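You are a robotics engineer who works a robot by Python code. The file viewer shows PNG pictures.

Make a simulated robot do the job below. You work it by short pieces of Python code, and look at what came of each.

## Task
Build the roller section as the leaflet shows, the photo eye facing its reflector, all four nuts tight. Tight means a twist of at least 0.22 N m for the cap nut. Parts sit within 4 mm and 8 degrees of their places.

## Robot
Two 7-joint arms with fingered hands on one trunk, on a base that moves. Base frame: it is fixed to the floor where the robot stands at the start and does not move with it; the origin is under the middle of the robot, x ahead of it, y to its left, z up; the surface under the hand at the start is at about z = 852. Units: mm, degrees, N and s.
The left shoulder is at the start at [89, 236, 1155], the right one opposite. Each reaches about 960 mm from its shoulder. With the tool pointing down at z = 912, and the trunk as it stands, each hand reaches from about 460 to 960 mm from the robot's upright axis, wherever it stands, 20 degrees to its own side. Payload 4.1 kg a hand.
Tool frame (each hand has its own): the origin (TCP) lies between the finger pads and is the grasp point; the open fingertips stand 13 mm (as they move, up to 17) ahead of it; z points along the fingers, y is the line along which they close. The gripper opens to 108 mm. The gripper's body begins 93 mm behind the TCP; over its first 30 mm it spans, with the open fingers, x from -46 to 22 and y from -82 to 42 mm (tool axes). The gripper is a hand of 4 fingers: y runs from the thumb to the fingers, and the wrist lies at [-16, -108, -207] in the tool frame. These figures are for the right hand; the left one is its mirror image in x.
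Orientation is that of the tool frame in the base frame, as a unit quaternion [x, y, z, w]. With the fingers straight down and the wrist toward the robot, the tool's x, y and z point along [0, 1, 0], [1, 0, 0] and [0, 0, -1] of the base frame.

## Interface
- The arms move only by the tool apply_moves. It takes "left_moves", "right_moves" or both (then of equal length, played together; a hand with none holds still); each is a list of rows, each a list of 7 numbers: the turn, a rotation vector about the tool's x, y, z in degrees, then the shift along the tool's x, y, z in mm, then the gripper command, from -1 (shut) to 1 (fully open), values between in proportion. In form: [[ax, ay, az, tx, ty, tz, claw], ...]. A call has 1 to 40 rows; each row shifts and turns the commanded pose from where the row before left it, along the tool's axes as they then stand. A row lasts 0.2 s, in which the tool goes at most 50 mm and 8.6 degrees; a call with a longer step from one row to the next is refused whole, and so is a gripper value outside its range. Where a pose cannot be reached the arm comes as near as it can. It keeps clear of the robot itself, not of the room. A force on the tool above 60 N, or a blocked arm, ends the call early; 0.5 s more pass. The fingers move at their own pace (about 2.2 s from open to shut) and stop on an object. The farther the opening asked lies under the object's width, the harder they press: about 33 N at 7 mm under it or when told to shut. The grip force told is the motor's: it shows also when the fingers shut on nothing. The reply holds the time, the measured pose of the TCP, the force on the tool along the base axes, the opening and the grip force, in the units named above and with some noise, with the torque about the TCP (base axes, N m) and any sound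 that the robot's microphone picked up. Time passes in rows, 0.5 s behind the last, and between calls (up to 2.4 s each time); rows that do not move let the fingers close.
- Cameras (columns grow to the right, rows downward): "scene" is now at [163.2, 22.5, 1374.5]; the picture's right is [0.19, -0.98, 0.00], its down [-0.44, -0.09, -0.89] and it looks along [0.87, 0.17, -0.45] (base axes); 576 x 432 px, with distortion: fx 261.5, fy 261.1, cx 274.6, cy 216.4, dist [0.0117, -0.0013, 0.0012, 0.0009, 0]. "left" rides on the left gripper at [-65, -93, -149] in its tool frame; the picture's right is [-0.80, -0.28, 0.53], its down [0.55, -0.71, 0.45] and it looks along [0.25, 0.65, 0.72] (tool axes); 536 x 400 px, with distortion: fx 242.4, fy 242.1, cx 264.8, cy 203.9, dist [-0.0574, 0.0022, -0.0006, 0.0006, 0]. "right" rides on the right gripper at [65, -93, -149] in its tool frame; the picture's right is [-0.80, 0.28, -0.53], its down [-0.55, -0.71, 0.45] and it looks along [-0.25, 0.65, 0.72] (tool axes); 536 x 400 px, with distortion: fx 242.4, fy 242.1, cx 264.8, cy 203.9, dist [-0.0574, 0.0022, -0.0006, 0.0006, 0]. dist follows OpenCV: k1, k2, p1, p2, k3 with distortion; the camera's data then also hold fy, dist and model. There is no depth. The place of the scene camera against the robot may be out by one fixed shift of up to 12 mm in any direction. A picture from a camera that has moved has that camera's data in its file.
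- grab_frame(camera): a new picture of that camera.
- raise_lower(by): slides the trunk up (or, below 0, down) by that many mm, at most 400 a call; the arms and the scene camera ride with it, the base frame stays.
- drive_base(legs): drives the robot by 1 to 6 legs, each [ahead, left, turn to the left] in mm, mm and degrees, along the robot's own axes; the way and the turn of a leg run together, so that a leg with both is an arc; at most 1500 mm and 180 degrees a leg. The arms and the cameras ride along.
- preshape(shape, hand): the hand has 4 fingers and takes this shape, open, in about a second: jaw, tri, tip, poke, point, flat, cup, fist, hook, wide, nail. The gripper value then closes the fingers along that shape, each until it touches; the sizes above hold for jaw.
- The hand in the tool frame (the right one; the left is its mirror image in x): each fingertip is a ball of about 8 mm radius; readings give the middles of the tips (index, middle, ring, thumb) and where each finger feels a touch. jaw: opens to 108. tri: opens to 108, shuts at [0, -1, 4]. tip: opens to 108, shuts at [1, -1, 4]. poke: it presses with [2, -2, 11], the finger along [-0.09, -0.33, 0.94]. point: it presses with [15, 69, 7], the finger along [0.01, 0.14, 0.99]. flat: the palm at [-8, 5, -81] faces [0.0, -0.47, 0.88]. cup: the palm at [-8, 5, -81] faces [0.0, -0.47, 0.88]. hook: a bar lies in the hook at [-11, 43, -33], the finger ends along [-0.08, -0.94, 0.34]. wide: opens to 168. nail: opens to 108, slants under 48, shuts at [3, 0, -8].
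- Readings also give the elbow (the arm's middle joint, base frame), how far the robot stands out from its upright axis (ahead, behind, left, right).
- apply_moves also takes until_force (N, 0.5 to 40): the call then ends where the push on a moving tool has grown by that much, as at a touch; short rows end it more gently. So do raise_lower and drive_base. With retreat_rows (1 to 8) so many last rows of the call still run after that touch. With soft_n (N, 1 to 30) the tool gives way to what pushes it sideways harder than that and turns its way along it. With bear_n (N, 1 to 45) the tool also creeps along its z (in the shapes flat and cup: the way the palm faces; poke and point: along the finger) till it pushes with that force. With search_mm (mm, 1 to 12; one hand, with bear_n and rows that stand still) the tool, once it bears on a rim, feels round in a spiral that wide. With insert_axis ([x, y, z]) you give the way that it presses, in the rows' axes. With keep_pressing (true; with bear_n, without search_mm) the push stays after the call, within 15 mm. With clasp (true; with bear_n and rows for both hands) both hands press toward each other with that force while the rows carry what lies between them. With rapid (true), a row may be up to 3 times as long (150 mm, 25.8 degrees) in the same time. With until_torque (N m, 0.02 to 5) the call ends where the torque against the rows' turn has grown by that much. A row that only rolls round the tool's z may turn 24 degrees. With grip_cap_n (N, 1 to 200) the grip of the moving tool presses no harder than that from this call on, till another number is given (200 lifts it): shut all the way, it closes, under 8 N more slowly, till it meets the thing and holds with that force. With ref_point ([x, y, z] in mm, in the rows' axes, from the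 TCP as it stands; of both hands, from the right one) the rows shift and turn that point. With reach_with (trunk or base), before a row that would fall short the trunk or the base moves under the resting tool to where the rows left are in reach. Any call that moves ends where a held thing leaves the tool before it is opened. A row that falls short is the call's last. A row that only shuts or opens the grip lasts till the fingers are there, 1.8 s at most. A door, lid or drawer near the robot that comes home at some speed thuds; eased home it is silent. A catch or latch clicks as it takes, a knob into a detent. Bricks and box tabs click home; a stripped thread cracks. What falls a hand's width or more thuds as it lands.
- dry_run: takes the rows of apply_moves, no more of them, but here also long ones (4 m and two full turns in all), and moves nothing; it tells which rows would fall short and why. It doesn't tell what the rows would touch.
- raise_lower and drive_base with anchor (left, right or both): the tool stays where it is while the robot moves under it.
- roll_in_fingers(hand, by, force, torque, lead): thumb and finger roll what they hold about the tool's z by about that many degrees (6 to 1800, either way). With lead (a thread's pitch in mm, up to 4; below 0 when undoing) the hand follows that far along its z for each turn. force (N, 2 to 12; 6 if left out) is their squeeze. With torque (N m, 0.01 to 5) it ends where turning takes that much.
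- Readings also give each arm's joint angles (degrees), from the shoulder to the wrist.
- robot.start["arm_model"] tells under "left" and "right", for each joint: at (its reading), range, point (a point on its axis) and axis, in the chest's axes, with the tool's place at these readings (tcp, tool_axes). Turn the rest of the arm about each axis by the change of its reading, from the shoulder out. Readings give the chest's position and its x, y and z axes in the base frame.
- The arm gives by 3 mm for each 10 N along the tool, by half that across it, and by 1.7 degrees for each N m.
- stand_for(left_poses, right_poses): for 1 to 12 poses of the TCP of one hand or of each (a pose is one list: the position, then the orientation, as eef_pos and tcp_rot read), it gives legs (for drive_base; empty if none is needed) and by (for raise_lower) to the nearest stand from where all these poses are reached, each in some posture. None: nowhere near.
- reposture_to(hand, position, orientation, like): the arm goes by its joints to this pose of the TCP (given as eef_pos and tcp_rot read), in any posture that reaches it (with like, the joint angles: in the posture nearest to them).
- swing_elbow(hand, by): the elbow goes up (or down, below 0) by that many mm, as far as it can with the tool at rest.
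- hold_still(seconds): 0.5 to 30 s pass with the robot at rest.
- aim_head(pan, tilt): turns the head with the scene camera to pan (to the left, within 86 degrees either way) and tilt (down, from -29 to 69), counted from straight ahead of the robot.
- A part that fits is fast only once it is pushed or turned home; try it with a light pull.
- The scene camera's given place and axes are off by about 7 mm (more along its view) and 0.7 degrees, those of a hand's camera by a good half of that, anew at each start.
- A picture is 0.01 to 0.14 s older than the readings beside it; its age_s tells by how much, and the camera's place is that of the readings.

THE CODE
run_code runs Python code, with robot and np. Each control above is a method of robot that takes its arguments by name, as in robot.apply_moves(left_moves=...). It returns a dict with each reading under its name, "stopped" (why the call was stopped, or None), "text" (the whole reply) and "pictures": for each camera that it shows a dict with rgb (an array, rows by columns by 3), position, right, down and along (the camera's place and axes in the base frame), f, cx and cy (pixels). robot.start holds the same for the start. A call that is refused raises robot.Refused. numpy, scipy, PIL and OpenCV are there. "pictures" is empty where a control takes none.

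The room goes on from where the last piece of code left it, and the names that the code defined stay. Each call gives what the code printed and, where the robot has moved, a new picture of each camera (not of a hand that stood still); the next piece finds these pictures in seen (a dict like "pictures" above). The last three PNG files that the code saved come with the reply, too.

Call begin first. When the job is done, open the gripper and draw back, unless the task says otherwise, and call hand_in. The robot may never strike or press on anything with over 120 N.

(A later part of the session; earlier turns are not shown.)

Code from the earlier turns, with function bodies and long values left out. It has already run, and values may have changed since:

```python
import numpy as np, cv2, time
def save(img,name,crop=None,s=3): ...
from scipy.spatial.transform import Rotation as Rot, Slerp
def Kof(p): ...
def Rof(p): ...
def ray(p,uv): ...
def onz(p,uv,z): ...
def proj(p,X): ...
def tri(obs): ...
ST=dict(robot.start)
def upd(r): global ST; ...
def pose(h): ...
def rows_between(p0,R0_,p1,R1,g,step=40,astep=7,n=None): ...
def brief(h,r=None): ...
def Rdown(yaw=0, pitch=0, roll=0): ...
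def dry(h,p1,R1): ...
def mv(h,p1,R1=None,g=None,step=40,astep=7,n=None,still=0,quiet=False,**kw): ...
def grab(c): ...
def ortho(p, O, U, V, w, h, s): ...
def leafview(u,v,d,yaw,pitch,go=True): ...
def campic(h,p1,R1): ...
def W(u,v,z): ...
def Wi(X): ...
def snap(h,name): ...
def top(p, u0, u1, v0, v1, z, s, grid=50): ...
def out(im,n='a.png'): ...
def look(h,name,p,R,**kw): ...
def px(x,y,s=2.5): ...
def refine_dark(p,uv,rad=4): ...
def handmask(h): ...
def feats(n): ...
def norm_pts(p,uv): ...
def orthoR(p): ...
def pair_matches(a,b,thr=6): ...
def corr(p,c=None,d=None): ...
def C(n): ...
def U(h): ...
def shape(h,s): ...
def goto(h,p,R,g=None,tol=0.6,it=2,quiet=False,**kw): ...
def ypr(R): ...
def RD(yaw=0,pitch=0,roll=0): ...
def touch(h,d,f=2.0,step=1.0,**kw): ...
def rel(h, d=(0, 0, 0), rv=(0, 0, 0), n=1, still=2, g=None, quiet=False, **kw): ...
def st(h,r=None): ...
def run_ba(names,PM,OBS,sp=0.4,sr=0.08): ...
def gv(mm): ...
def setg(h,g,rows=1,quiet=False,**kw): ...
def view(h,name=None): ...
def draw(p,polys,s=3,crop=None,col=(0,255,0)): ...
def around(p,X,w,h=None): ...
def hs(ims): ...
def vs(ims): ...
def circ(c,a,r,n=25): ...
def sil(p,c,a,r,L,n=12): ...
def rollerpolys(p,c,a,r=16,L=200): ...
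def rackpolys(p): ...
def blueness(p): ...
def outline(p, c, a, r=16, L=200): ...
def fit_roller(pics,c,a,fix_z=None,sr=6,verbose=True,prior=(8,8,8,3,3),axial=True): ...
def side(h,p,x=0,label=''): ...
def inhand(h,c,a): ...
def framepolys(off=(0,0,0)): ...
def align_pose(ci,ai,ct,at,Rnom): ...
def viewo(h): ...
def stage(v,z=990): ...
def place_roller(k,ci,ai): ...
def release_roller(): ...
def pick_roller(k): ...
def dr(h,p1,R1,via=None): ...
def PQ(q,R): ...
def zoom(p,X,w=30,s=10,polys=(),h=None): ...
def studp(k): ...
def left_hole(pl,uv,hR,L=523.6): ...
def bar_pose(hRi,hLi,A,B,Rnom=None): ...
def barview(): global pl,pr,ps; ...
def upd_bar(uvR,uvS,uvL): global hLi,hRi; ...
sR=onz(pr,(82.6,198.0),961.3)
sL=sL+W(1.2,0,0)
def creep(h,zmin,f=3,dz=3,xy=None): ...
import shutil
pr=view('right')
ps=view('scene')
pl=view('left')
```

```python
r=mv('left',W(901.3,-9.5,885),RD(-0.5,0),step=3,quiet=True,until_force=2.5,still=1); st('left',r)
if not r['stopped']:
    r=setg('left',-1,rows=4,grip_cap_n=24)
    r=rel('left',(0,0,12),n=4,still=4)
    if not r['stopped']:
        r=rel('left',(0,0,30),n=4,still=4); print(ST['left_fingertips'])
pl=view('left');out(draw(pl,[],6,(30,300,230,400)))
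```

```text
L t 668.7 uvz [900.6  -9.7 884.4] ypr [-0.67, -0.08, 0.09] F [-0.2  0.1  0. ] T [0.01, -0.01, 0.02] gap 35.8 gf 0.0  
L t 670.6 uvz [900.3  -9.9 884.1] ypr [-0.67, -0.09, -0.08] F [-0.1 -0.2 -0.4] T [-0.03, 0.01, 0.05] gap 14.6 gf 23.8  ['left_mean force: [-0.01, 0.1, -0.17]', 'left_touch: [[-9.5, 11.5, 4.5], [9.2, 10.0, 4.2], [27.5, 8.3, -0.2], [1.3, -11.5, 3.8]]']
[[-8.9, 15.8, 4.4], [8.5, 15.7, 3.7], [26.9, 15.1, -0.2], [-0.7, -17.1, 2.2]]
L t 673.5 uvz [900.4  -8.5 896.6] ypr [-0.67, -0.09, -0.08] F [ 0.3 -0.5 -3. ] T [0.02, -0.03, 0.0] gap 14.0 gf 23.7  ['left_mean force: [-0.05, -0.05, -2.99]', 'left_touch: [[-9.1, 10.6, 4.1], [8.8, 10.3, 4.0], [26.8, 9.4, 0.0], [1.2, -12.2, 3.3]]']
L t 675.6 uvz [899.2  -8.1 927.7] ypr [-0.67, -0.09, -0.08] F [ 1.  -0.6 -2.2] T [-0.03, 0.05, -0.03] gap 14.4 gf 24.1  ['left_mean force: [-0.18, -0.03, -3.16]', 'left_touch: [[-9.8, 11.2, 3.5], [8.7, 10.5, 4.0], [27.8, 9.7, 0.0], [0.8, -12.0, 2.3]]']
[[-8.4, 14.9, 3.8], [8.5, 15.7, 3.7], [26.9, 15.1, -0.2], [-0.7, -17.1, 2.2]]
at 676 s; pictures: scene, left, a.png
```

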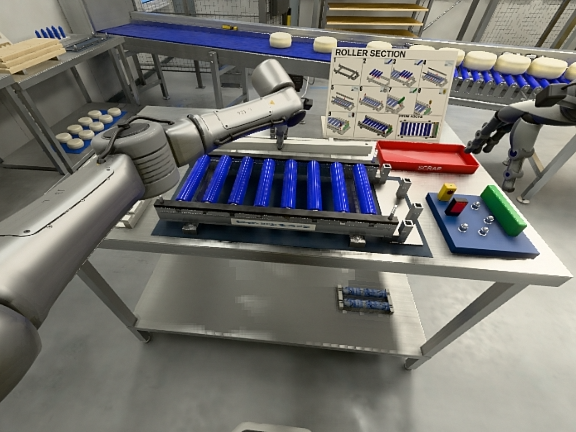

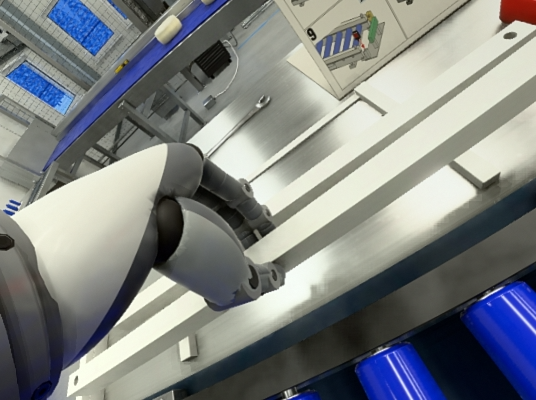

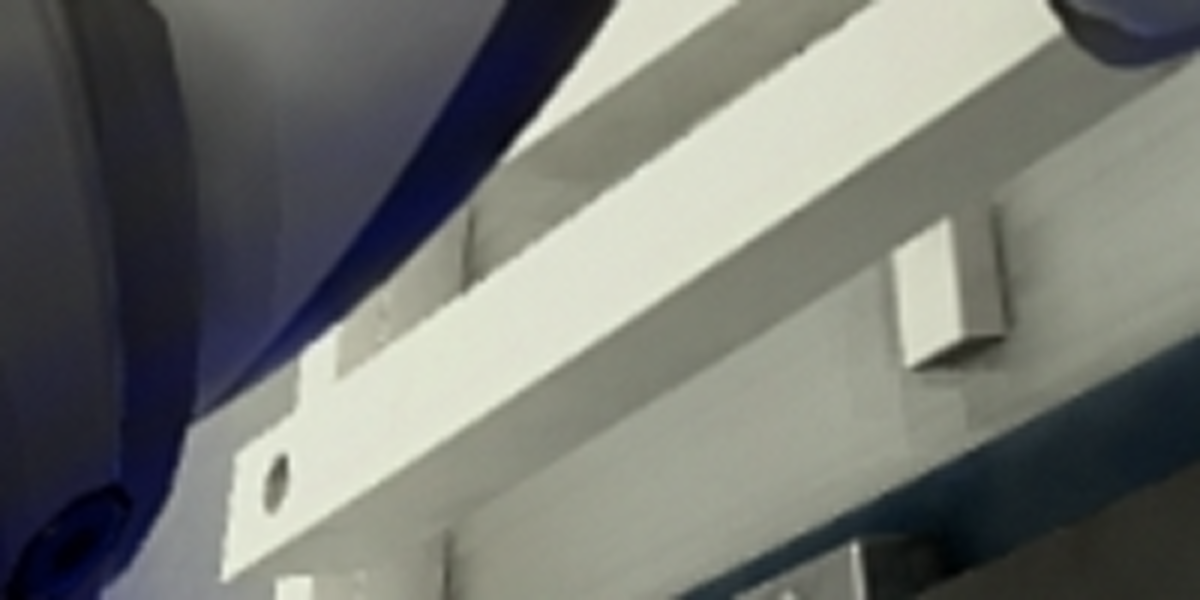

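```python
goto('right',W(625,-400,990),RD(0,0),it=1)
upd(robot.hold_still(seconds=0.5)); pr0=view('right'); ps0=view('scene')
im0=zoom(pr0,sR,25,10,[circ(sR,[0,0,1],2.8)])
rel('left',(-20,0,95),n=6,still=0,quiet=True)
mv('left',W(600,-17,1022),RD(-1.5,0,0.5),step=20,quiet=True)
goto('left',W(600,-17.5,1004),RD(-1.5,0,0.5),step=20)
hRi=np.array([-261,6,-2.]);hLi=np.array([262.5,-7,-3.5])
def boxpolys(a,b,w=22,h=24,ex=18,roll=0):
    ax=(b-a)/np.linalg.norm(b-a); sd=np.cross(ax,[0,0,1.]);sd/=np.linalg.norm(sd); up=np.cross(sd,ax)
    Rr=Rot.from_rotvec(ax*np.radians(roll)); sd,up=Rr.apply(sd),Rr.apply(up)
    Ps=[]
    for c,s in((a,-1),(b,1)):
        e=c+s*ex*ax; q=[e+sd*w/2,e-sd*w/2,e-sd*w/2-up*h,e+sd*w/2-up*h]
        Ps.append(np.array(q+[q[0]]))
        for x in q: Ps.append(np.array([x-s*ax*t for t in(0,20,40,60)]))
        Ps.append(circ(c,up,5.2))
    return Ps
def barview(box=True):
    global pr,pl,ps
    upd(robot.hold_still(seconds=0.5))
    pr=view('right');pl=view('left');ps=view('scene'); t,R=pose('left')
    a,b=t+R.apply(hRi),t+R.apply(hLi); print('pred R',Wi(a),'L',Wi(b))
    po=[circ(sR,[0,0,1],2.8),circ(sL,[0,0,1],2.8),circ(sL-[0,0,38],[0,0,1],4),circ(sR-[0,0,38],[0,0,1],4),[a],[b]]
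    if box: po+=boxpolys(a,b)
    out(hs([zoom(pr,sR+[0,0,14],45,7,po),zoom(pl,sL+[0,0,5],42,7,po),zoom(ps,sR+[0,0,15],13,14,po,h=21)]))
barview(False); out(im0,'b.png')
```

```text
R t 677.6 uvz [ 625.4 -399.3  988.5] ypr [0.06, -0.07, 0.09] F [ 0.7  0.4 -0.1] T [0.0, 0.0, 0.01] gap 105.9 gf 0.1  
L t 687.5 uvz [ 598.7  -18.2 1002.7] ypr [-1.0, 0.03, 0.49] F [-0.5  0.5 -3.1] T [-0.05, -0.03, 0.0] gap 14.1 gf 23.6  ['left_touch: [[-10.0, 11.3, 4.5], [9.9, 9.8, 5.6], [27.0, 9.2, 0.0], [1.2, -12.1, 2.9]]']
pred R [ 599.6 -279.3 1002.6] L [ 597.1  244.4 1008.5]
at 688 s; pictures: scene, right, left, a.png, b.png
```

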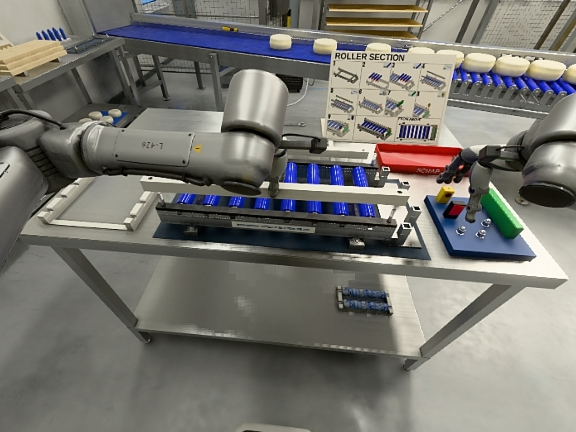

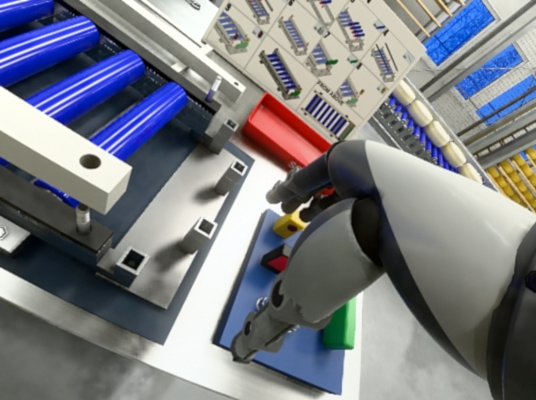

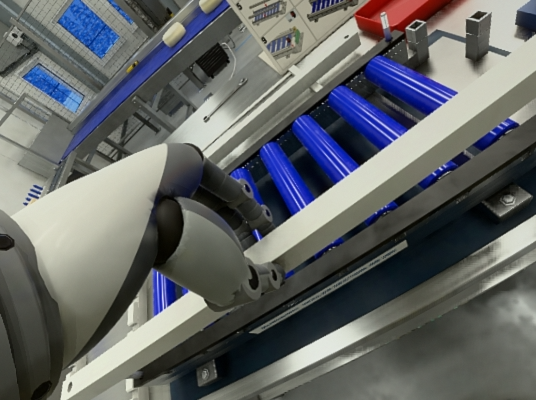

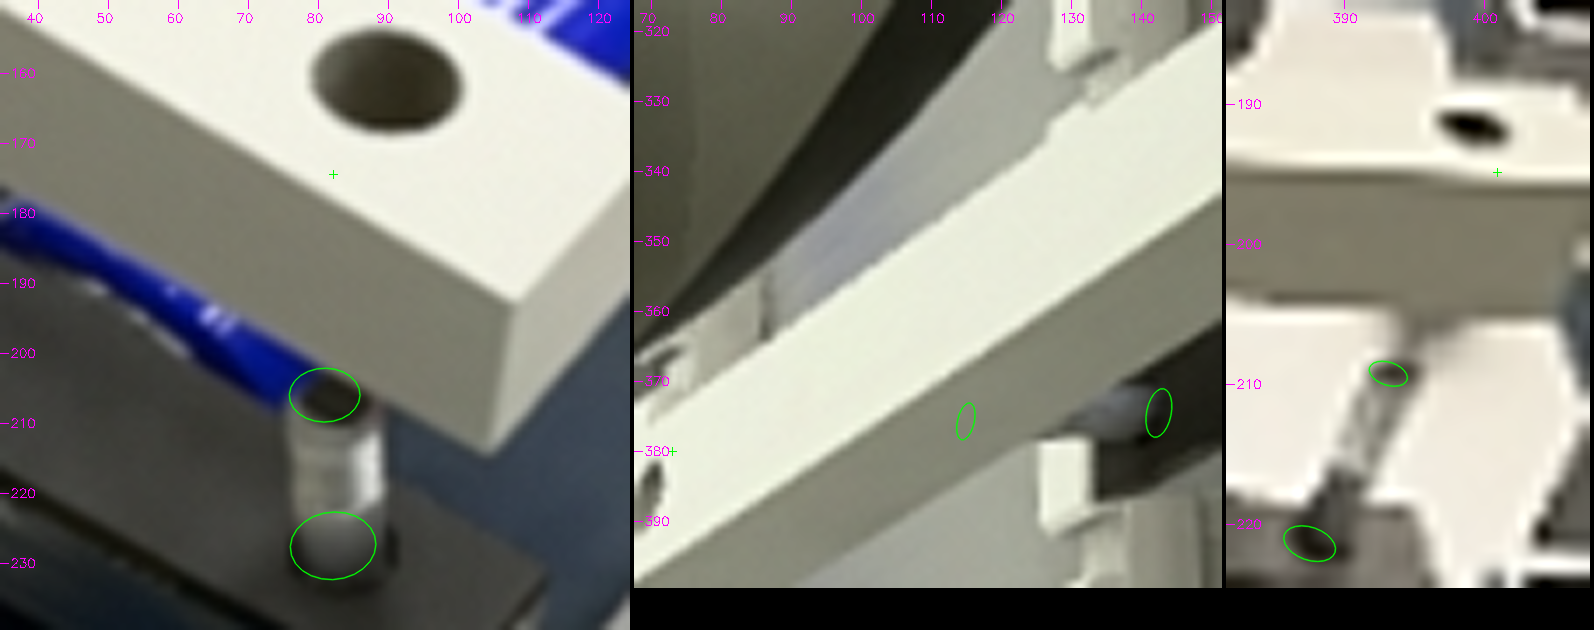

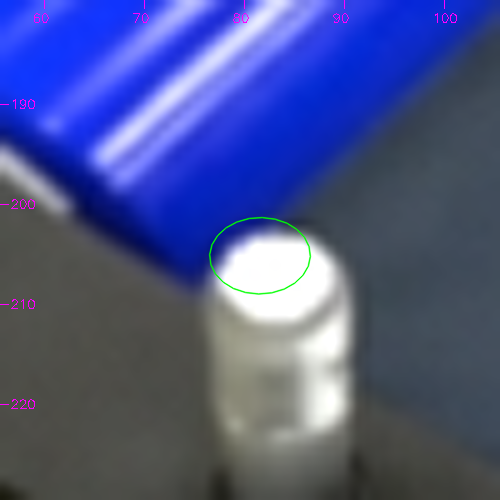

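```python
sR=onz(pr,(82.2,206.8),961.3); print(Wi(sR), proj(ps,sR))
ds=np.array([393.6,209.5])-proj(ps,sR)[0]
upd_bar((89.8,161.2),np.array([399.2,191.7])-ds,(70.2,385))
sL=W(599.8,245.2,960.5)
p1,R1=bar_pose(hRi,hLi,sR+[0,0,24+6],sL+[0,0,24+13])
goto('left',p1,R1,tol=0.7,it=2,step=5,astep=0.5)
barview()
```

```text
[ 599.9 -278.2  961.3] [[393.6 209.3]]
R [ 607.8 -277.2 1004.4] [0.3 0.1] L [ 592.9  246.1 1010. ]
in hand [-258.8   14.2   -3.8] [264.2 -11.3  -5. ]
L t 691.3 uvz [597.8 -21.4 989.8] ypr [-3.02, -0.15, 0.17] F [ 0.5 -0.6 -2.5] T [-0.05, -0.02, 0.01] gap 14.3 gf 23.2  ['left_touch: [[-9.6, 11.1, 4.0], [10.0, 9.9, 4.0], [26.0, 9.4, -0.7], [0.6, -12.3, 3.1]]']
pred R [ 598.4 -280.6  992.8] L [600.5 243.  995.6]
at 692 s; pictures: scene, left, a.png
```

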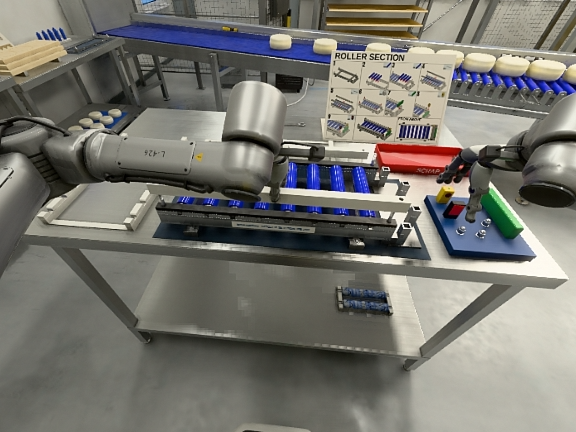

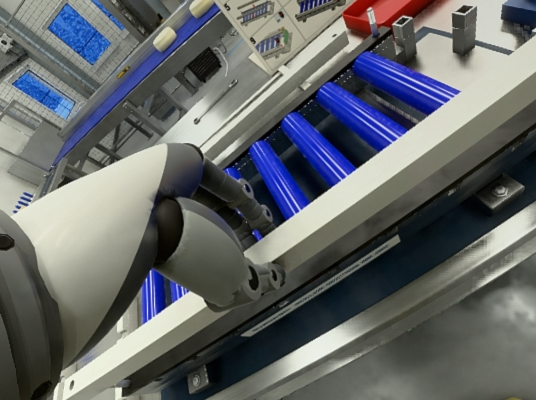

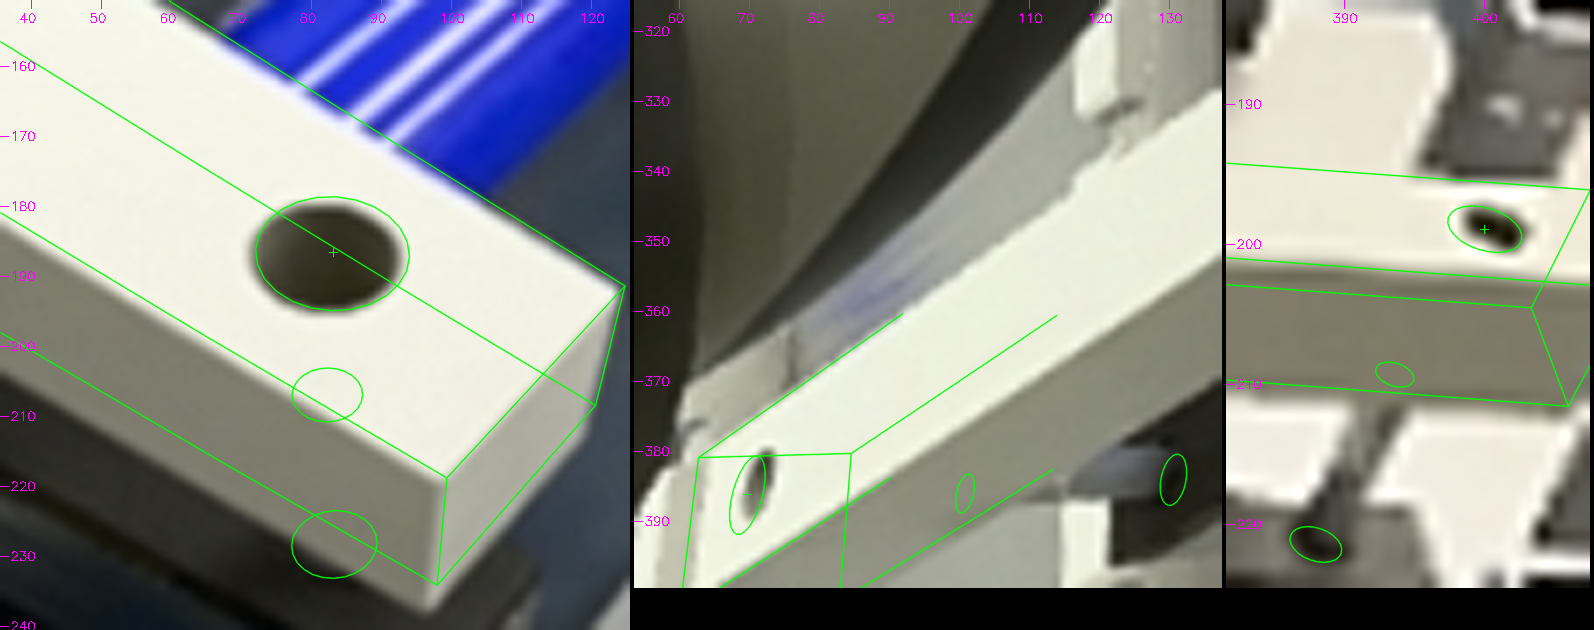

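```python
def cam_over(h,X,zc,R):
    t,R0_=pose(h); p=view(h); off=R0_.inv().apply(p['position']-t)
    return np.array([X[0],X[1],zc])-R.apply(off)
p1=cam_over('right',sR,1150,RD(0));print(Wi(p1))
goto('right',p1,RD(0),it=1)
def barview(box=True,h=28,w=16):
    global pr,pl,ps
    upd(robot.hold_still(seconds=0.5))
    pr=view('right');pl=view('left');ps=view('scene'); t,R=pose('left')
    a,b=t+R.apply(hRi),t+R.apply(hLi); print('pred R',Wi(a),'L',Wi(b))
    po=[circ(sL,[0,0,1],2.8),circ(sL-[0,0,38],[0,0,1],4),[b]]
    out(hs([zoom(pr,sR,w+4,600//(2*w+8)),zoom(pl,sL+[0,0,0],42,7,po+(boxpolys(a,b,h=h) if box else []))]))
barview()
```

```text
[ 690.  -344.6 1002.3]
R t 694.0 uvz [ 688.7 -344.5 1002.1] ypr [0.06, -0.01, -0.16] F [1.3 0.3 0.1] T [0.0, 0.02, 0.03] gap 105.9 gf 0.0  
pred R [ 598.4 -280.5  992.8] L [600.5 243.1 995.6]
at 695 s; pictures: scene, right, a.png
```

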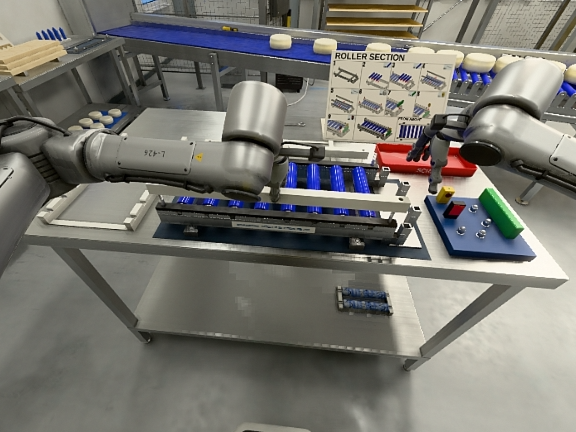

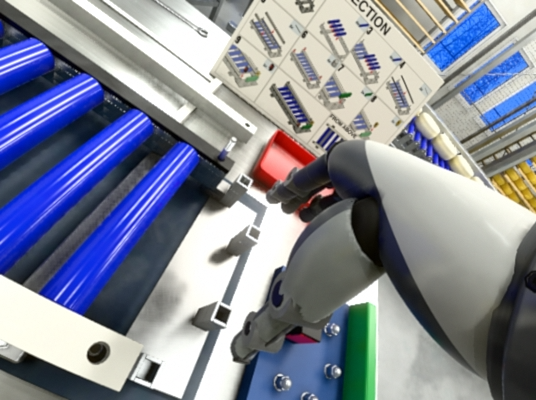

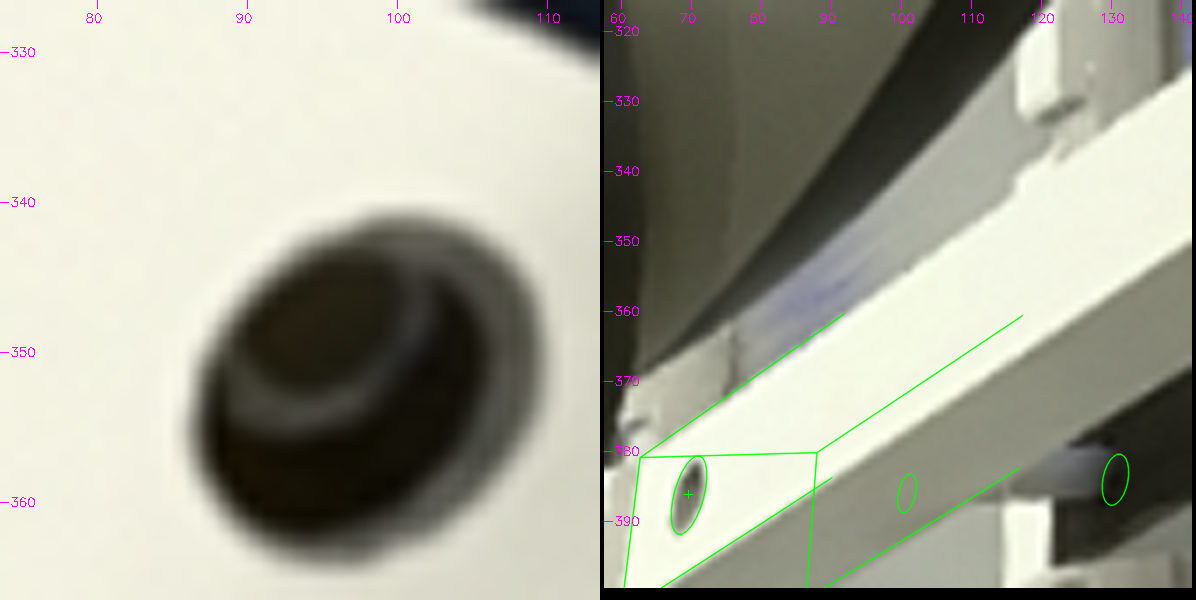

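```python
s_=onz(pr,(94.6,347.8),961.3); h_=onz(pr,(96.6,353.2),964.5); ht=onz(pr,(98,352.7),992.5)
print(Wi(s_),Wi(h_),Wi(ht))
def ends(dR,dL,dz=0,n=2,**kw):
    # move right end by dR=(du,dv), left end by dL in u
    du=(dR[0]+dL)/2; yaw=np.degrees((dR[0]-dL)/523.6)
    return rel('left',(du,dR[1],dz),rv=(0,0,yaw),n=n,**kw)
d=Wi(s_-h_); print(d)
ends(d[:2],0.6)
barview()
```

```text
[ 600.1 -278.5  961.3] [ 598.1 -281.   964.5] [ 598.9 -280.9  992.5]
[ 2.   2.6 -3.2]
L t 695.8 uvz [600.2 -19.3 989.7] ypr [-3.02, -0.15, 0.17] F [-1.2  0.1 -3.2] T [0.02, 0.04, -0.03] gap 14.7 gf 24.6  ['left_mean force: [-0.33, 0.14, -3.04]', 'left_touch: [[-10.2, 11.4, 4.2], [10.0, 10.8, 3.9], [26.4, 9.1, 0.4], [0.6, -12.1, 3.4]]']
pred R [ 600.7 -278.5  992.7] L [602.8 245.1 995.5]
at 696 s; pictures: scene, a.png
```

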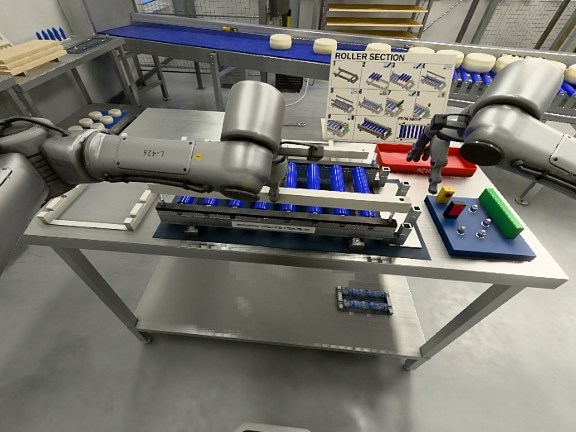

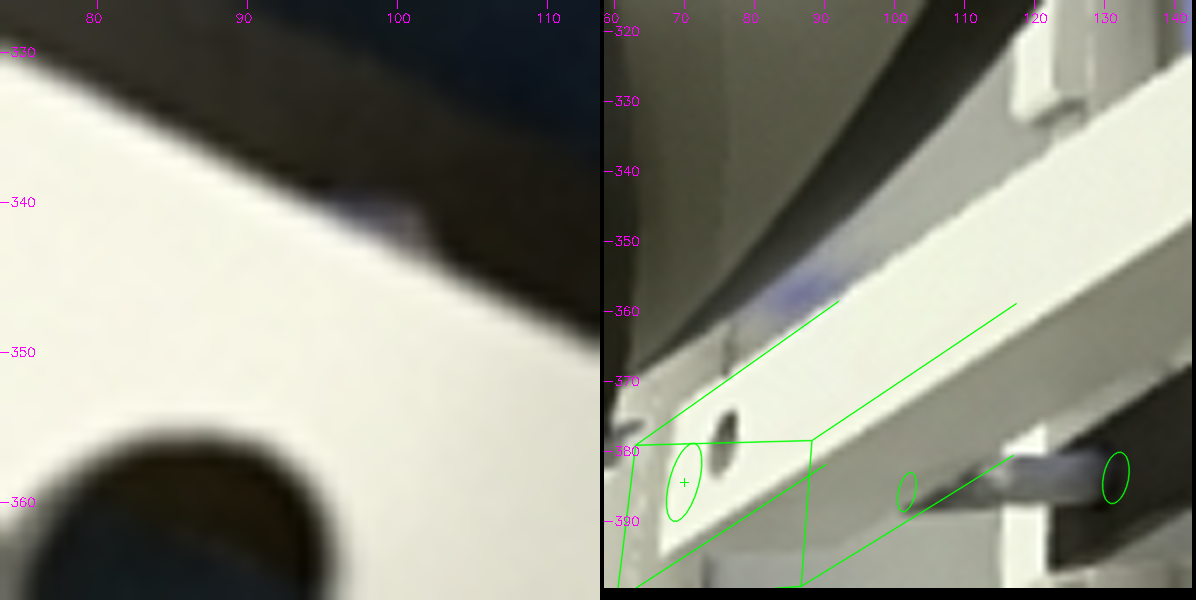

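```python
def blob(p,uv,rad,amin,amax,rel_thr=0.72):
    g=cv2.cvtColor(p['rgb'],cv2.COLOR_RGB2GRAY); s=4
    x0,y0=int(max(0,uv[0]-rad)),int(max(0,uv[1]-rad)); sub=g[y0:int(uv[1]+rad),x0:int(uv[0]+rad)]
    sub=cv2.resize(sub,None,fx=s,fy=s,interpolation=cv2.INTER_CUBIC)
    thr=np.percentile(sub,92)*rel_thr
    n,lab,stt,cen=cv2.connectedComponentsWithStats((sub<thr).astype(np.uint8))
    best=None
    for i in range(1,n):
        x,y,w,h,a=stt[i]
        if x==0 or y==0 or x+w==sub.shape[1] or y+h==sub.shape[0]: continue
        m=(lab==i).astype(np.uint8); cs,_=cv2.findContours(m,cv2.RETR_EXTERNAL,cv2.CHAIN_APPROX_NONE); hull=cv2.convexHull(cs[0]); M=cv2.moments(hull)
        if not amin<M['m00']/s/s<amax: continue
        c=np.array([M['m10'],M['m01']])/M['m00']; c=(c+0.5)/s-0.5+[x0,y0]; d=np.linalg.norm(c-uv)
        if best is None or d<best[0]: best=(d,c,M['m00']/s/s)
    return None if best is None else best[1]
def track(zR=992.5,show=True):
    global pr,pl
    pr=view('right');pl=view('left')
    a=blob(pr,proj(pr,sR+[0,0,zR-961])[0],45,150,900,0.8); b=blob(pl,(73,382),17,8,60,0.8)
    hR=onz(pr,a,zR) if a is not None else None
    hL=left_hole(pl,b,hR) if (b is not None and hR is not None) else None
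    if show: print('t',ST['time'],'R',None if hR is None else Wi(hR),'Lpx',b,'L',None if hL is None else Wi(hL),'hand',U('left'),ST['left_finger_gap'],ST['left_grip_force'])
    return hR,hL
for i in range(3):
    upd(robot.hold_still(seconds=0.5)); track()
for i in range(4):
    setg('left',-1,rows=2,quiet=True); track()
```

```text
t 696.8 R [ 595.9 -279.1  992.5] Lpx [ 73.  382.9] L [603.9 244.5 992.8] hand [600.2 -19.3 989.7] 15.1 24.4
t 697.3 R [ 595.7 -279.1  992.5] Lpx [ 73.2 382.6] L [604.2 244.5 992.6] hand [600.2 -19.3 989.7] 15.1 23.7
t 697.9 R [ 596.9 -279.   992.5] Lpx [ 72.1 383.9] L [603.  244.5 993.6] hand [600.2 -19.3 989.6] 15.1 23.6
t 698.8 R [ 596.9 -279.   992.5] Lpx [ 72.3 383.9] L [603.  244.5 993.4] hand [600.2 -19.3 989.7] 15.1 23.9
t 699.6 R [ 596.9 -279.   992.5] Lpx [ 72.4 383.8] L [603.  244.6 993.3] hand [600.2 -19.3 989.7] 15.1 24.0
t 700.5 R [ 596.9 -279.   992.5] Lpx [ 72.4 383.9] L [603.  244.5 993.3] hand [600.2 -19.3 989.7] 15.1 23.9
t 701.5 R [ 595.6 -279.1  992.5] Lpx [ 71.6 382.4] L [604.5 244.4 994.3] hand [600.2 -19.3 989.7] 15.1 23.9
at 701 s; pictures: scene
```

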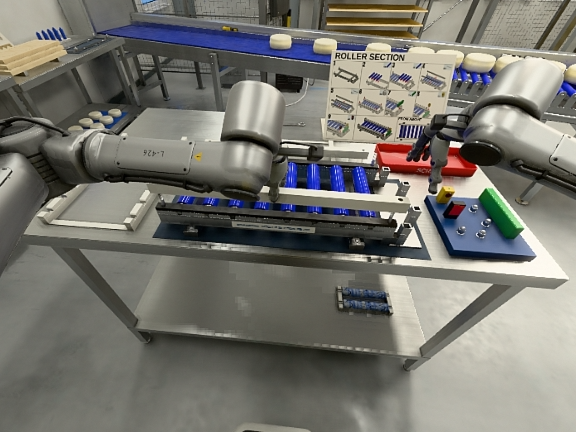

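```python
sR=s_.copy()
def track(show=True):
    global pr,pl,ps,ZR
    pr=view('right');pl=view('left');ps=view('scene')
    a=blob(pr,proj(pr,sR+[0,0,ZR-961])[0],45,120,900,0.8); b=blob(pl,(73,382),17,8,60,0.8)
    if a is None: print('no right hole'); return None,None
    hR=onz(pr,a,ZR); c=blob(ps,proj(ps,hR)[0]+ds,7,2,25,0.7)
    if c is not None:
        zs=np.arange(940,1030,0.25); e=[abs(proj(ps,onz(pr,a,z))[0][1]+ds[1]-c[1]) for z in zs[::2]]; ZR=zs[::2][int(np.argmin(e))]; hR=onz(pr,a,ZR)
    hL=left_hole(pl,b,hR) if b is not None else None
    if show: print('t',ST['time'],'R',Wi(hR),'' if c is not None else '(z?)','Lpx',b,'L',None if hL is None else Wi(hL),'hand',U('left'),'Fz',ST.get('left_mean force',[0,0,0])[2])
    return hR,hL
def ends3(dR,dL,n=1,**kw):
    # dR=(du,dv,dz) of the right hole, dL=(du,dz) of the left hole
    return rel('left',((dR[0]+dL[0])/2,dR[1],(dR[2]+dL[1])/2),rv=(np.degrees((dL[1]-dR[2])/523.6),0,np.degrees((dR[0]-dL[0])/523.6)),n=n,quiet=True,**kw)
ZR=992.5; HB_=28
def engage_right(maxit=10):
    for i in range(maxit):
        hR,hL=track()
        if hR is None or hL is None: return False
        dR=Wi(sR+[0,0,HB_+3.5]-hR); dL=Wi(sL+[0,0,HB_+14]-hL)
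        if np.hypot(*dR[:2])<1.3 and abs(dR[2])<3 and dL[2]<4:
            ends3((dR[0]*0.5,dR[1]*0.5,dR[2]-11),(0,-6),n=2,still=2); print('dip'); track(); return True
        ends3(dR*0.8,(dL[0]*0.8,dL[2]*0.8),n=2,still=2)
    return False
print(engage_right())
barview(False)
```

```text
t 701.5 R [ 595.7 -279.1  995. ]  Lpx [ 71.6 382.4] L [604.5 244.4 994.3] hand [600.2 -19.3 989.7] Fz -2.92
t 702.8 R [ 601.1 -277.7  993. ]  Lpx [ 70.6 382.9] L [ 599.6  245.8 1003. ] hand [599.7 -17.8 992.8] Fz -2.94
dip
t 704.0 R [ 599.8 -277.9  985. ]  Lpx [ 74.9 382.1] L [599.5 245.7 992.3] hand [599.6 -19.2 983.7] Fz -2.77
True
pred R [ 604.6 -278.3  979.4] L [597.9 244.9 996.9]
at 705 s; pictures: scene, left, a.png
```

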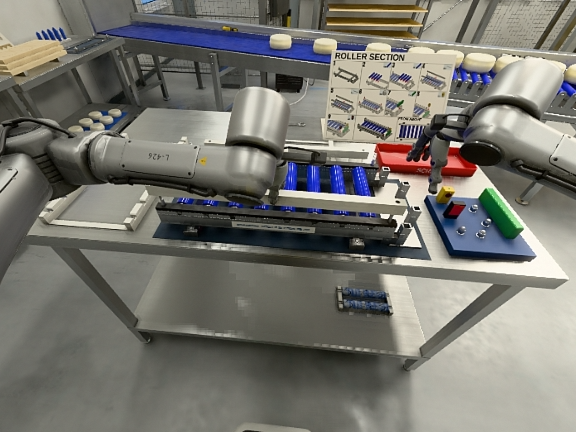

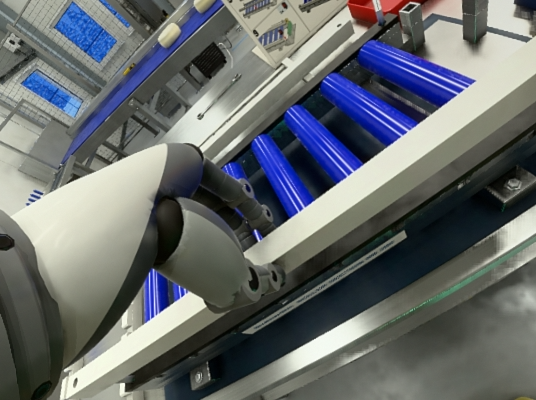

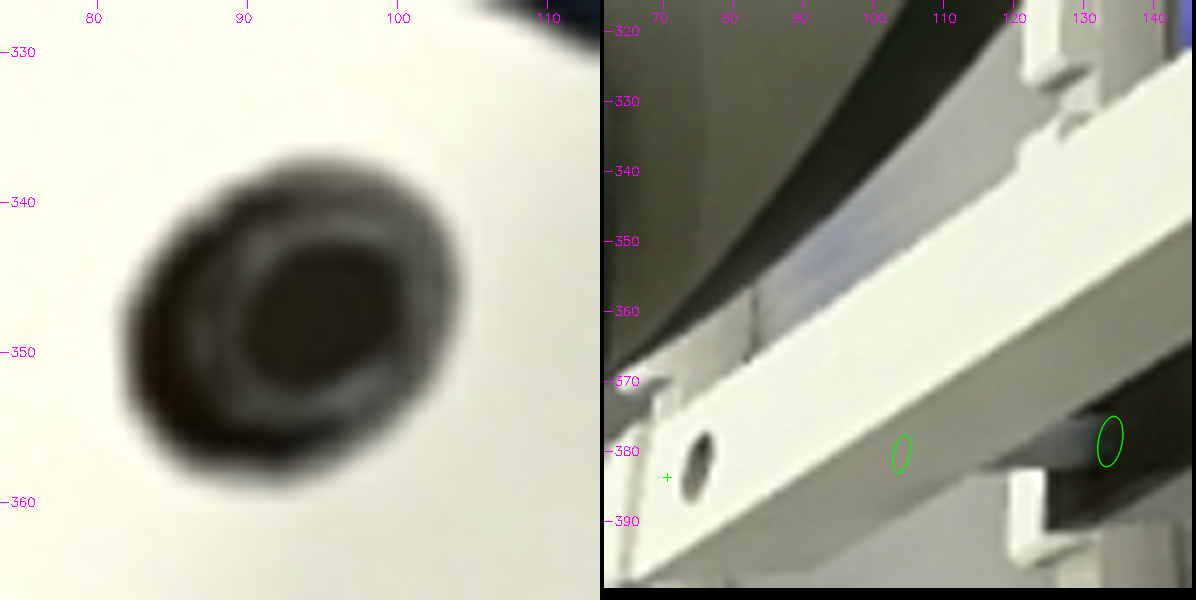

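```python
r=rel('left',(0,-0.5,-10),n=5,still=2,until_force=4); ZR=975; track(); barview(False)
```

```text
L t 706.5 uvz [599.7 -18.  973.7] ypr [-2.05, -0.06, 1.79] F [-0.4  0.5 -2.7] T [-0.03, -0.03, -0.01] gap 15.3 gf 23.8  ['left_mean force: [0.71, 0.08, -3.09]', 'left_touch: [[-9.6, 10.1, 4.5], [9.7, 8.4, 4.1], [25.8, 9.1, -1.1], [0.7, -11.4, 2.1]]']
t 706.5 R [ 599.5 -278.8  972.5]  Lpx [ 72.3 382.1] L [599.1 244.7 983.6] hand [599.7 -18.  973.7] Fz -3.09
pred R [ 604.6 -277.2  969.6] L [597.8 246.  987. ]
at 707 s; pictures: scene, left, a.png
```

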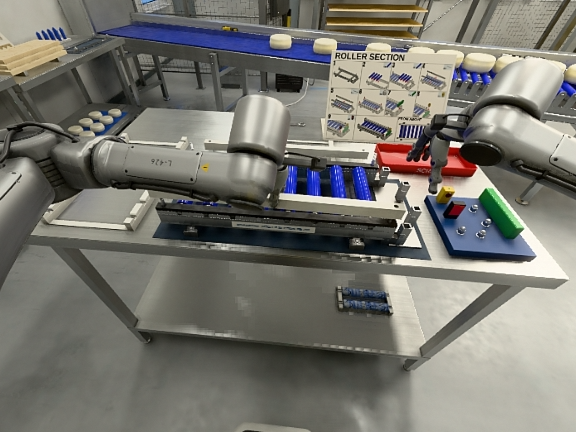

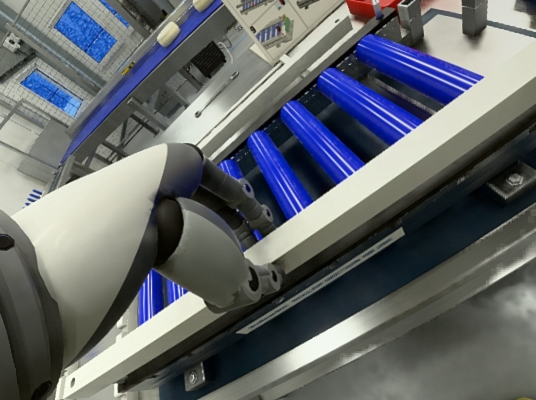

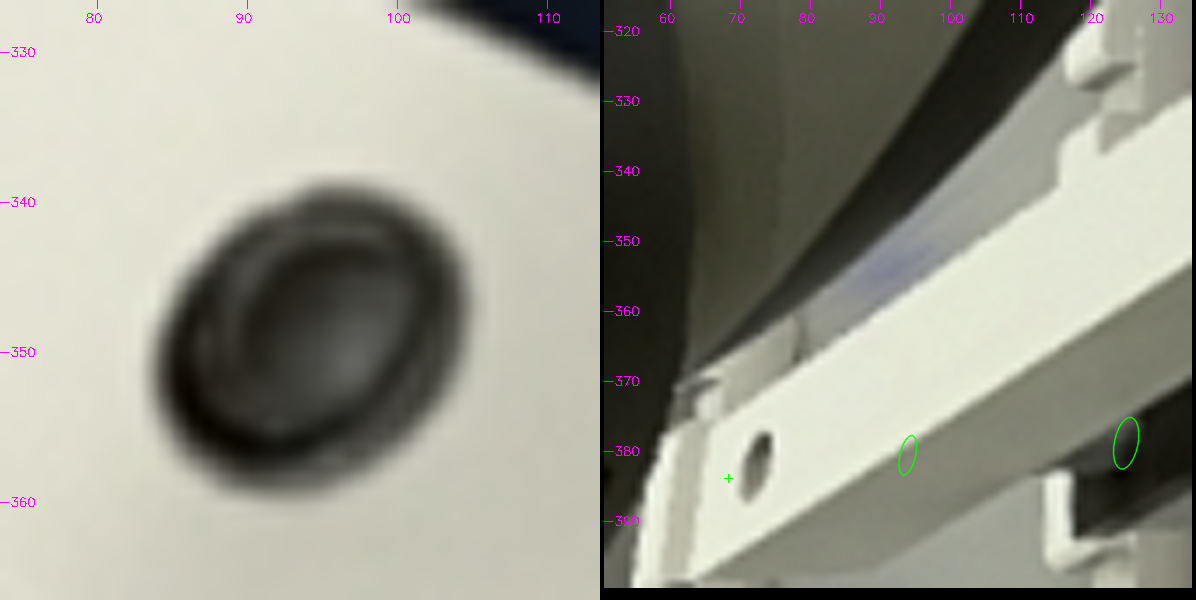

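```python
r=rel('left',(0,0,-5),rv=(-1.1,0,0),n=3,still=2)
r=creep('left',943,f=1.5,xy=(599.8,-18.6))
ZR=951; track(); barview(False)
```

```text
L t 708.5 uvz [598.9 -19.6 968.1] ypr [-1.97, 0.12, 0.72] F [ 0.   0.  -3.2] T [0.02, 0.01, 0.0] gap 15.3 gf 23.6  ['left_mean force: [0.66, 0.31, -3.2]', 'left_touch: [[-9.5, 10.2, 3.8], [9.6, 8.5, 4.2], [26.1, 9.0, -0.9], [0.5, -12.0, 3.1]]']
[598.2 -18.2 965.5] [ 0.  -0.1 -3.3] | [601.  -18.9 961.4] [-0.3  0.2 -3.2] | [601.  -18.6 959.6] [-0.1 -0.4 -3.3] | [599.6 -18.1 956.8] [ 0.1 -0.3 -3.1] | [600.8 -18.9 954.7] [ 0.1  0.3 -2.8] | [599.3 -18.1 951. ] [-0.2 -0.1 -3.3] | [600.6 -18.3 947.3] [-0.2  0.2 -3.4] | [599.  -18.7 946.6] [ 1.2 -0.   3.2] | 
L t 718.9 uvz [599.  -18.7 946.6] ypr [-1.97, 0.36, 0.63] F [1.4 0.9 3.9] T [0.01, -0.02, 0.0] gap 14.9 gf 24.6  ['left_mean force: [1.18, 0.13, 3.22]', 'left_touch: [[-10.2, 10.2, 3.8], [9.1, 9.0, 3.5], [25.9, 9.4, -1.6], [1.1, -11.6, 3.4]]']
t 718.9 R [ 598.  -280.6  951. ] (z?) Lpx None L None hand [599.  -18.7 946.6] Fz 3.22
pred R [ 604.3 -277.9  947.6] L [596.7 245.6 954.4]
at 719 s; pictures: scene, left, a.png
```

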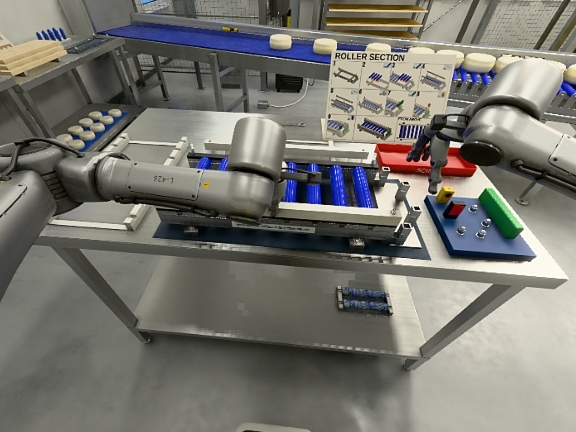

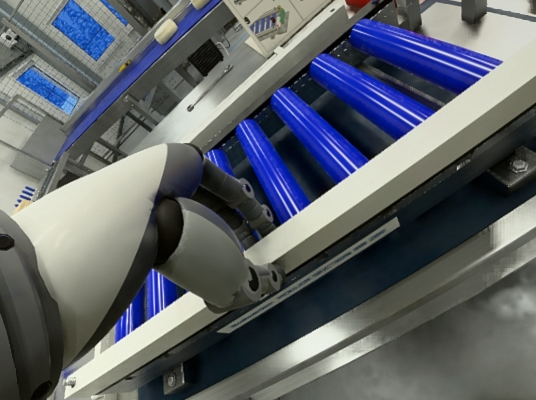

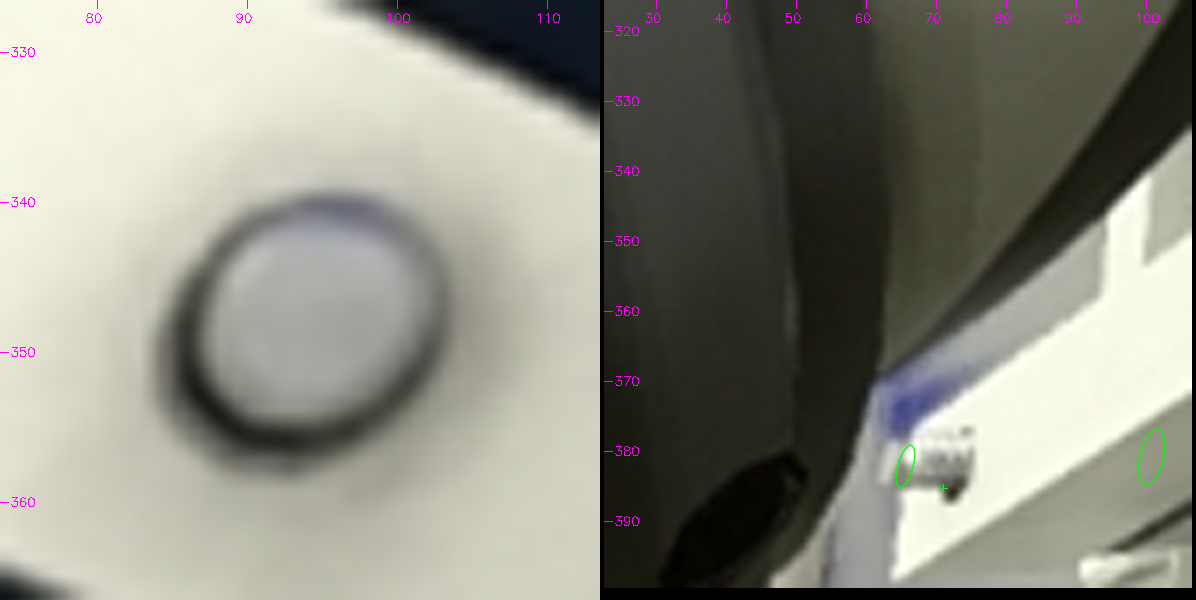

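```python
setg('left',gv(36),rows=3)
rel('left',(0,0,25),n=4,still=0,quiet=True); rel('left',(0,0,60),n=2,still=0,quiet=True)
mv('left',W(780,40,1040),RD(0),quiet=True)
mv('right',W(700,-400,1080),RD(0),quiet=True)
ps=view('scene'); out(draw(ps,[],5,(140,170,430,250)),'b.png')
r=upd(robot.drive_base(legs=[[130,0,0]])); print(r['stopped'],Wi([*ST['robot x, y, heading'][:2],0]),ST['robot x, y, heading'])
mv('left',W(950,-22,1020),RD(-1.5),quiet=True)
goto('left',W(966,-22,925),RD(-1.5))
upd(robot.hold_still(seconds=0.5));pl=view('left')
out(top(pl,900,1030,-320,320,889,2.3))
```

```text
L t 721.5 uvz [599.2 -18.7 946.6] ypr [-1.89, 0.2, 0.64] F [0.6 0.2 0.2] T [0.02, 0.01, 0.02] gap 36.6 gf 0.1  ['left_mean force: [0.3, -0.13, -0.24]']
[[-8.8, 25.4, 4.6], [9.2, 26.1, 4.6], [27.3, 26.9, 1.5], [1.8, -27.3, 3.3]]
None [157.8 -59.8   0. ] [165.0, -35.2, 8.9]
L t 731.4 uvz [965.6 -22.9 925.2] ypr [-0.91, -0.25, -0.06] F [0.4 0.8 0.7] T [-0.0, -0.03, 0.02] gap 36.6 gf 0.0
at 732 s; pictures: scene, right, left, b.png, a.png
```

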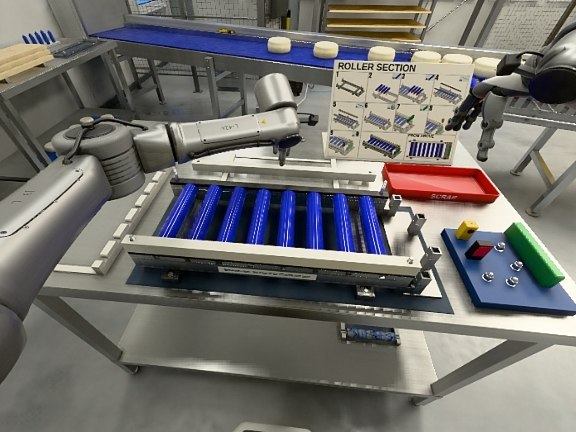

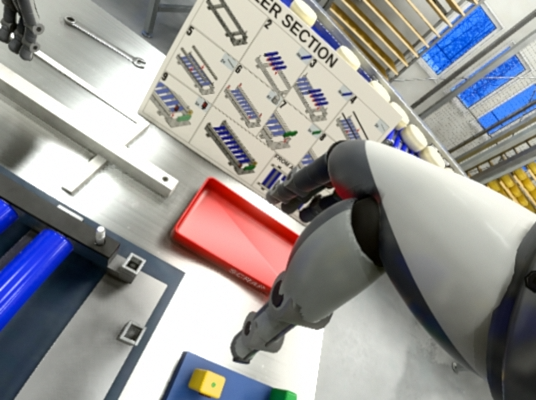

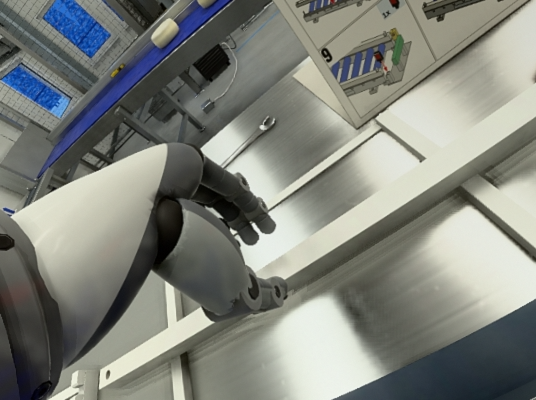

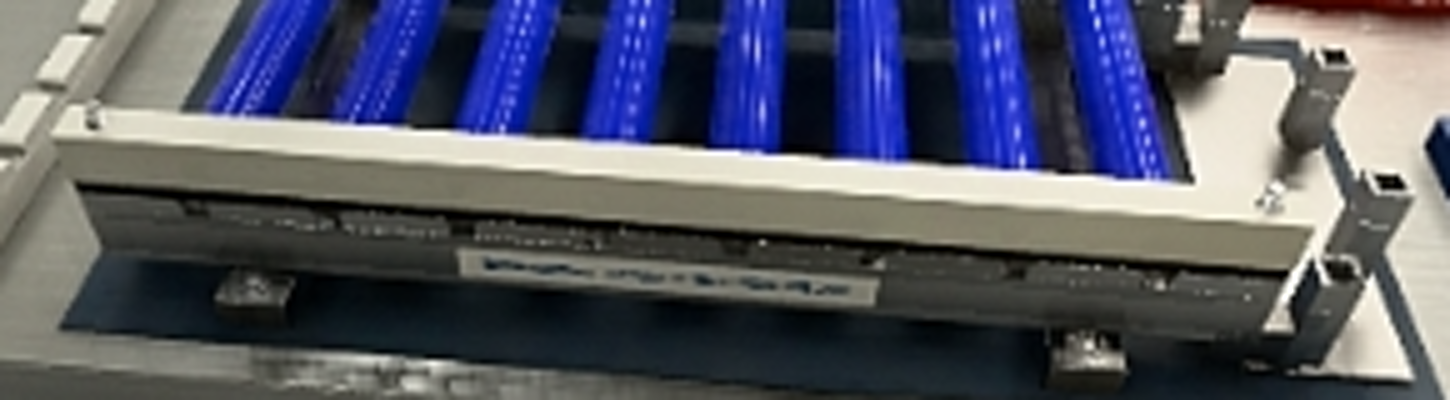

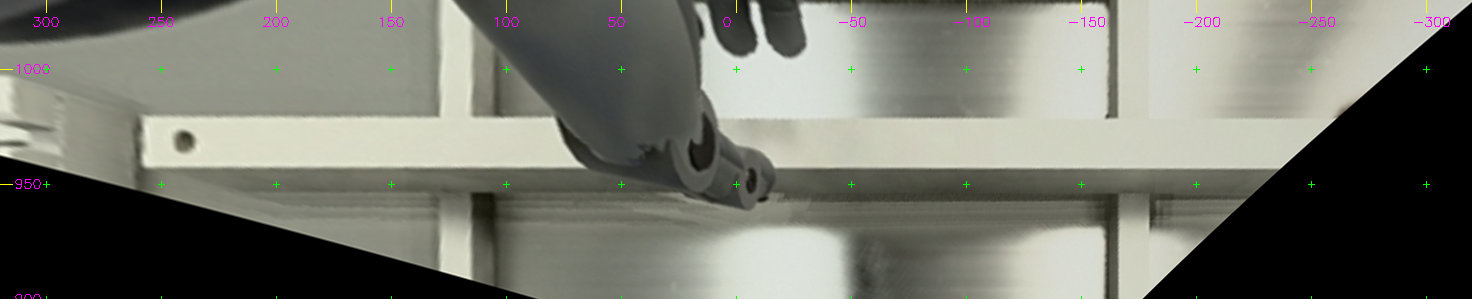

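```python
sR=W(825.0,-278,961.3); sL=W(824.8,245.3,960.5)
p1=cam_over('right',sR,1150,RD(0))
goto('right',p1,RD(0),it=1)
r=mv('left',W(967.8,-23.5,885),RD(-1.6,0),step=3,quiet=True,until_force=2.5,still=1); st('left',r)
if not r['stopped']:
    r=setg('left',-1,rows=4,grip_cap_n=24)
    r=rel('left',(0,0,12),n=4,still=4)
    if not r['stopped']:
        r=rel('left',(0,0,30),n=4,still=4); print(ST['left_fingertips'])
upd(robot.hold_still(seconds=0.5));pr=view('right');ps=view('scene');pl=view('left')
out(hs([zoom(pr,sR,20,15,[circ(sR,[0,0,1],2.8)]),zoom(ps,sR,15,20,[circ(sR,[0,0,1],2.8),circ(sR-[0,0,38],[0,0,1],4)]),draw(pl,[],5,(40,340,120,400))]))
```

```text
R t 733.9 uvz [ 914.6 -342.7 1003.3] ypr [0.06, -0.01, -0.16] F [0.3 0.1 0.3] T [-0.02, -0.02, 0.01] gap 105.9 gf 0.1  
L t 737.1 uvz [966.  -25.  885.2] ypr [-1.57, 0.01, 0.16] F [ 0.4 -0.3  0.4] T [0.01, -0.0, 0.0] gap 36.6 gf 0.1  
L t 739.4 uvz [965.9 -24.8 885.1] ypr [-1.57, 0.01, 0.16] F [ 0.6  1.3 -0.2] T [0.03, -0.01, 0.0] gap 14.5 gf 24.7  ['left_mean force: [-0.03, 0.15, -0.02]', 'left_touch: [[-10.3, 7.9, 4.3], [10.1, 8.3, 4.3], [27.2, 6.8, 0.4], [1.1, -13.8, 2.6]]']
[[-9.8, 12.6, 3.9], [9.4, 13.3, 3.2], [26.6, 13.0, 0.7], [0.8, -19.1, 2.0]]
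L t 741.5 uvz [966.5 -25.  895.3] ypr [-1.57, 0.01, 0.16] F [-0.1  0.9 -2.8] T [-0.01, -0.01, -0.01] gap 14.2 gf 24.0  ['left_mean force: [-0.09, -0.12, -3.06]', 'left_touch: [[-10.3, 8.7, 3.9], [8.8, 7.8, 3.6], [27.7, 6.7, 0.5], [0.7, -14.5, 3.6]]']
L t 743.6 uvz [967.3 -26.1 925.2] ypr [-1.57, 0.01, 0.16] F [-0.3 -0.3 -3.4] T [-0.02, -0.03, 0.0] gap 14.5 gf 24.0  ['left_mean force: [-0.26, -0.06, -2.98]', 'left_touch: [[-7.5, 8.6, 4.4], [8.9, 7.8, 3.8], [27.3, 7.4, -0.2], [1.0, -14.1, 3.5]]']
[[-8.2, 14.6, 4.4], [9.4, 13.3, 3.2], [27.0, 11.5, 0.2], [0.8, -19.1, 2.0]]
at 744 s; pictures: scene, right, left, a.png
```

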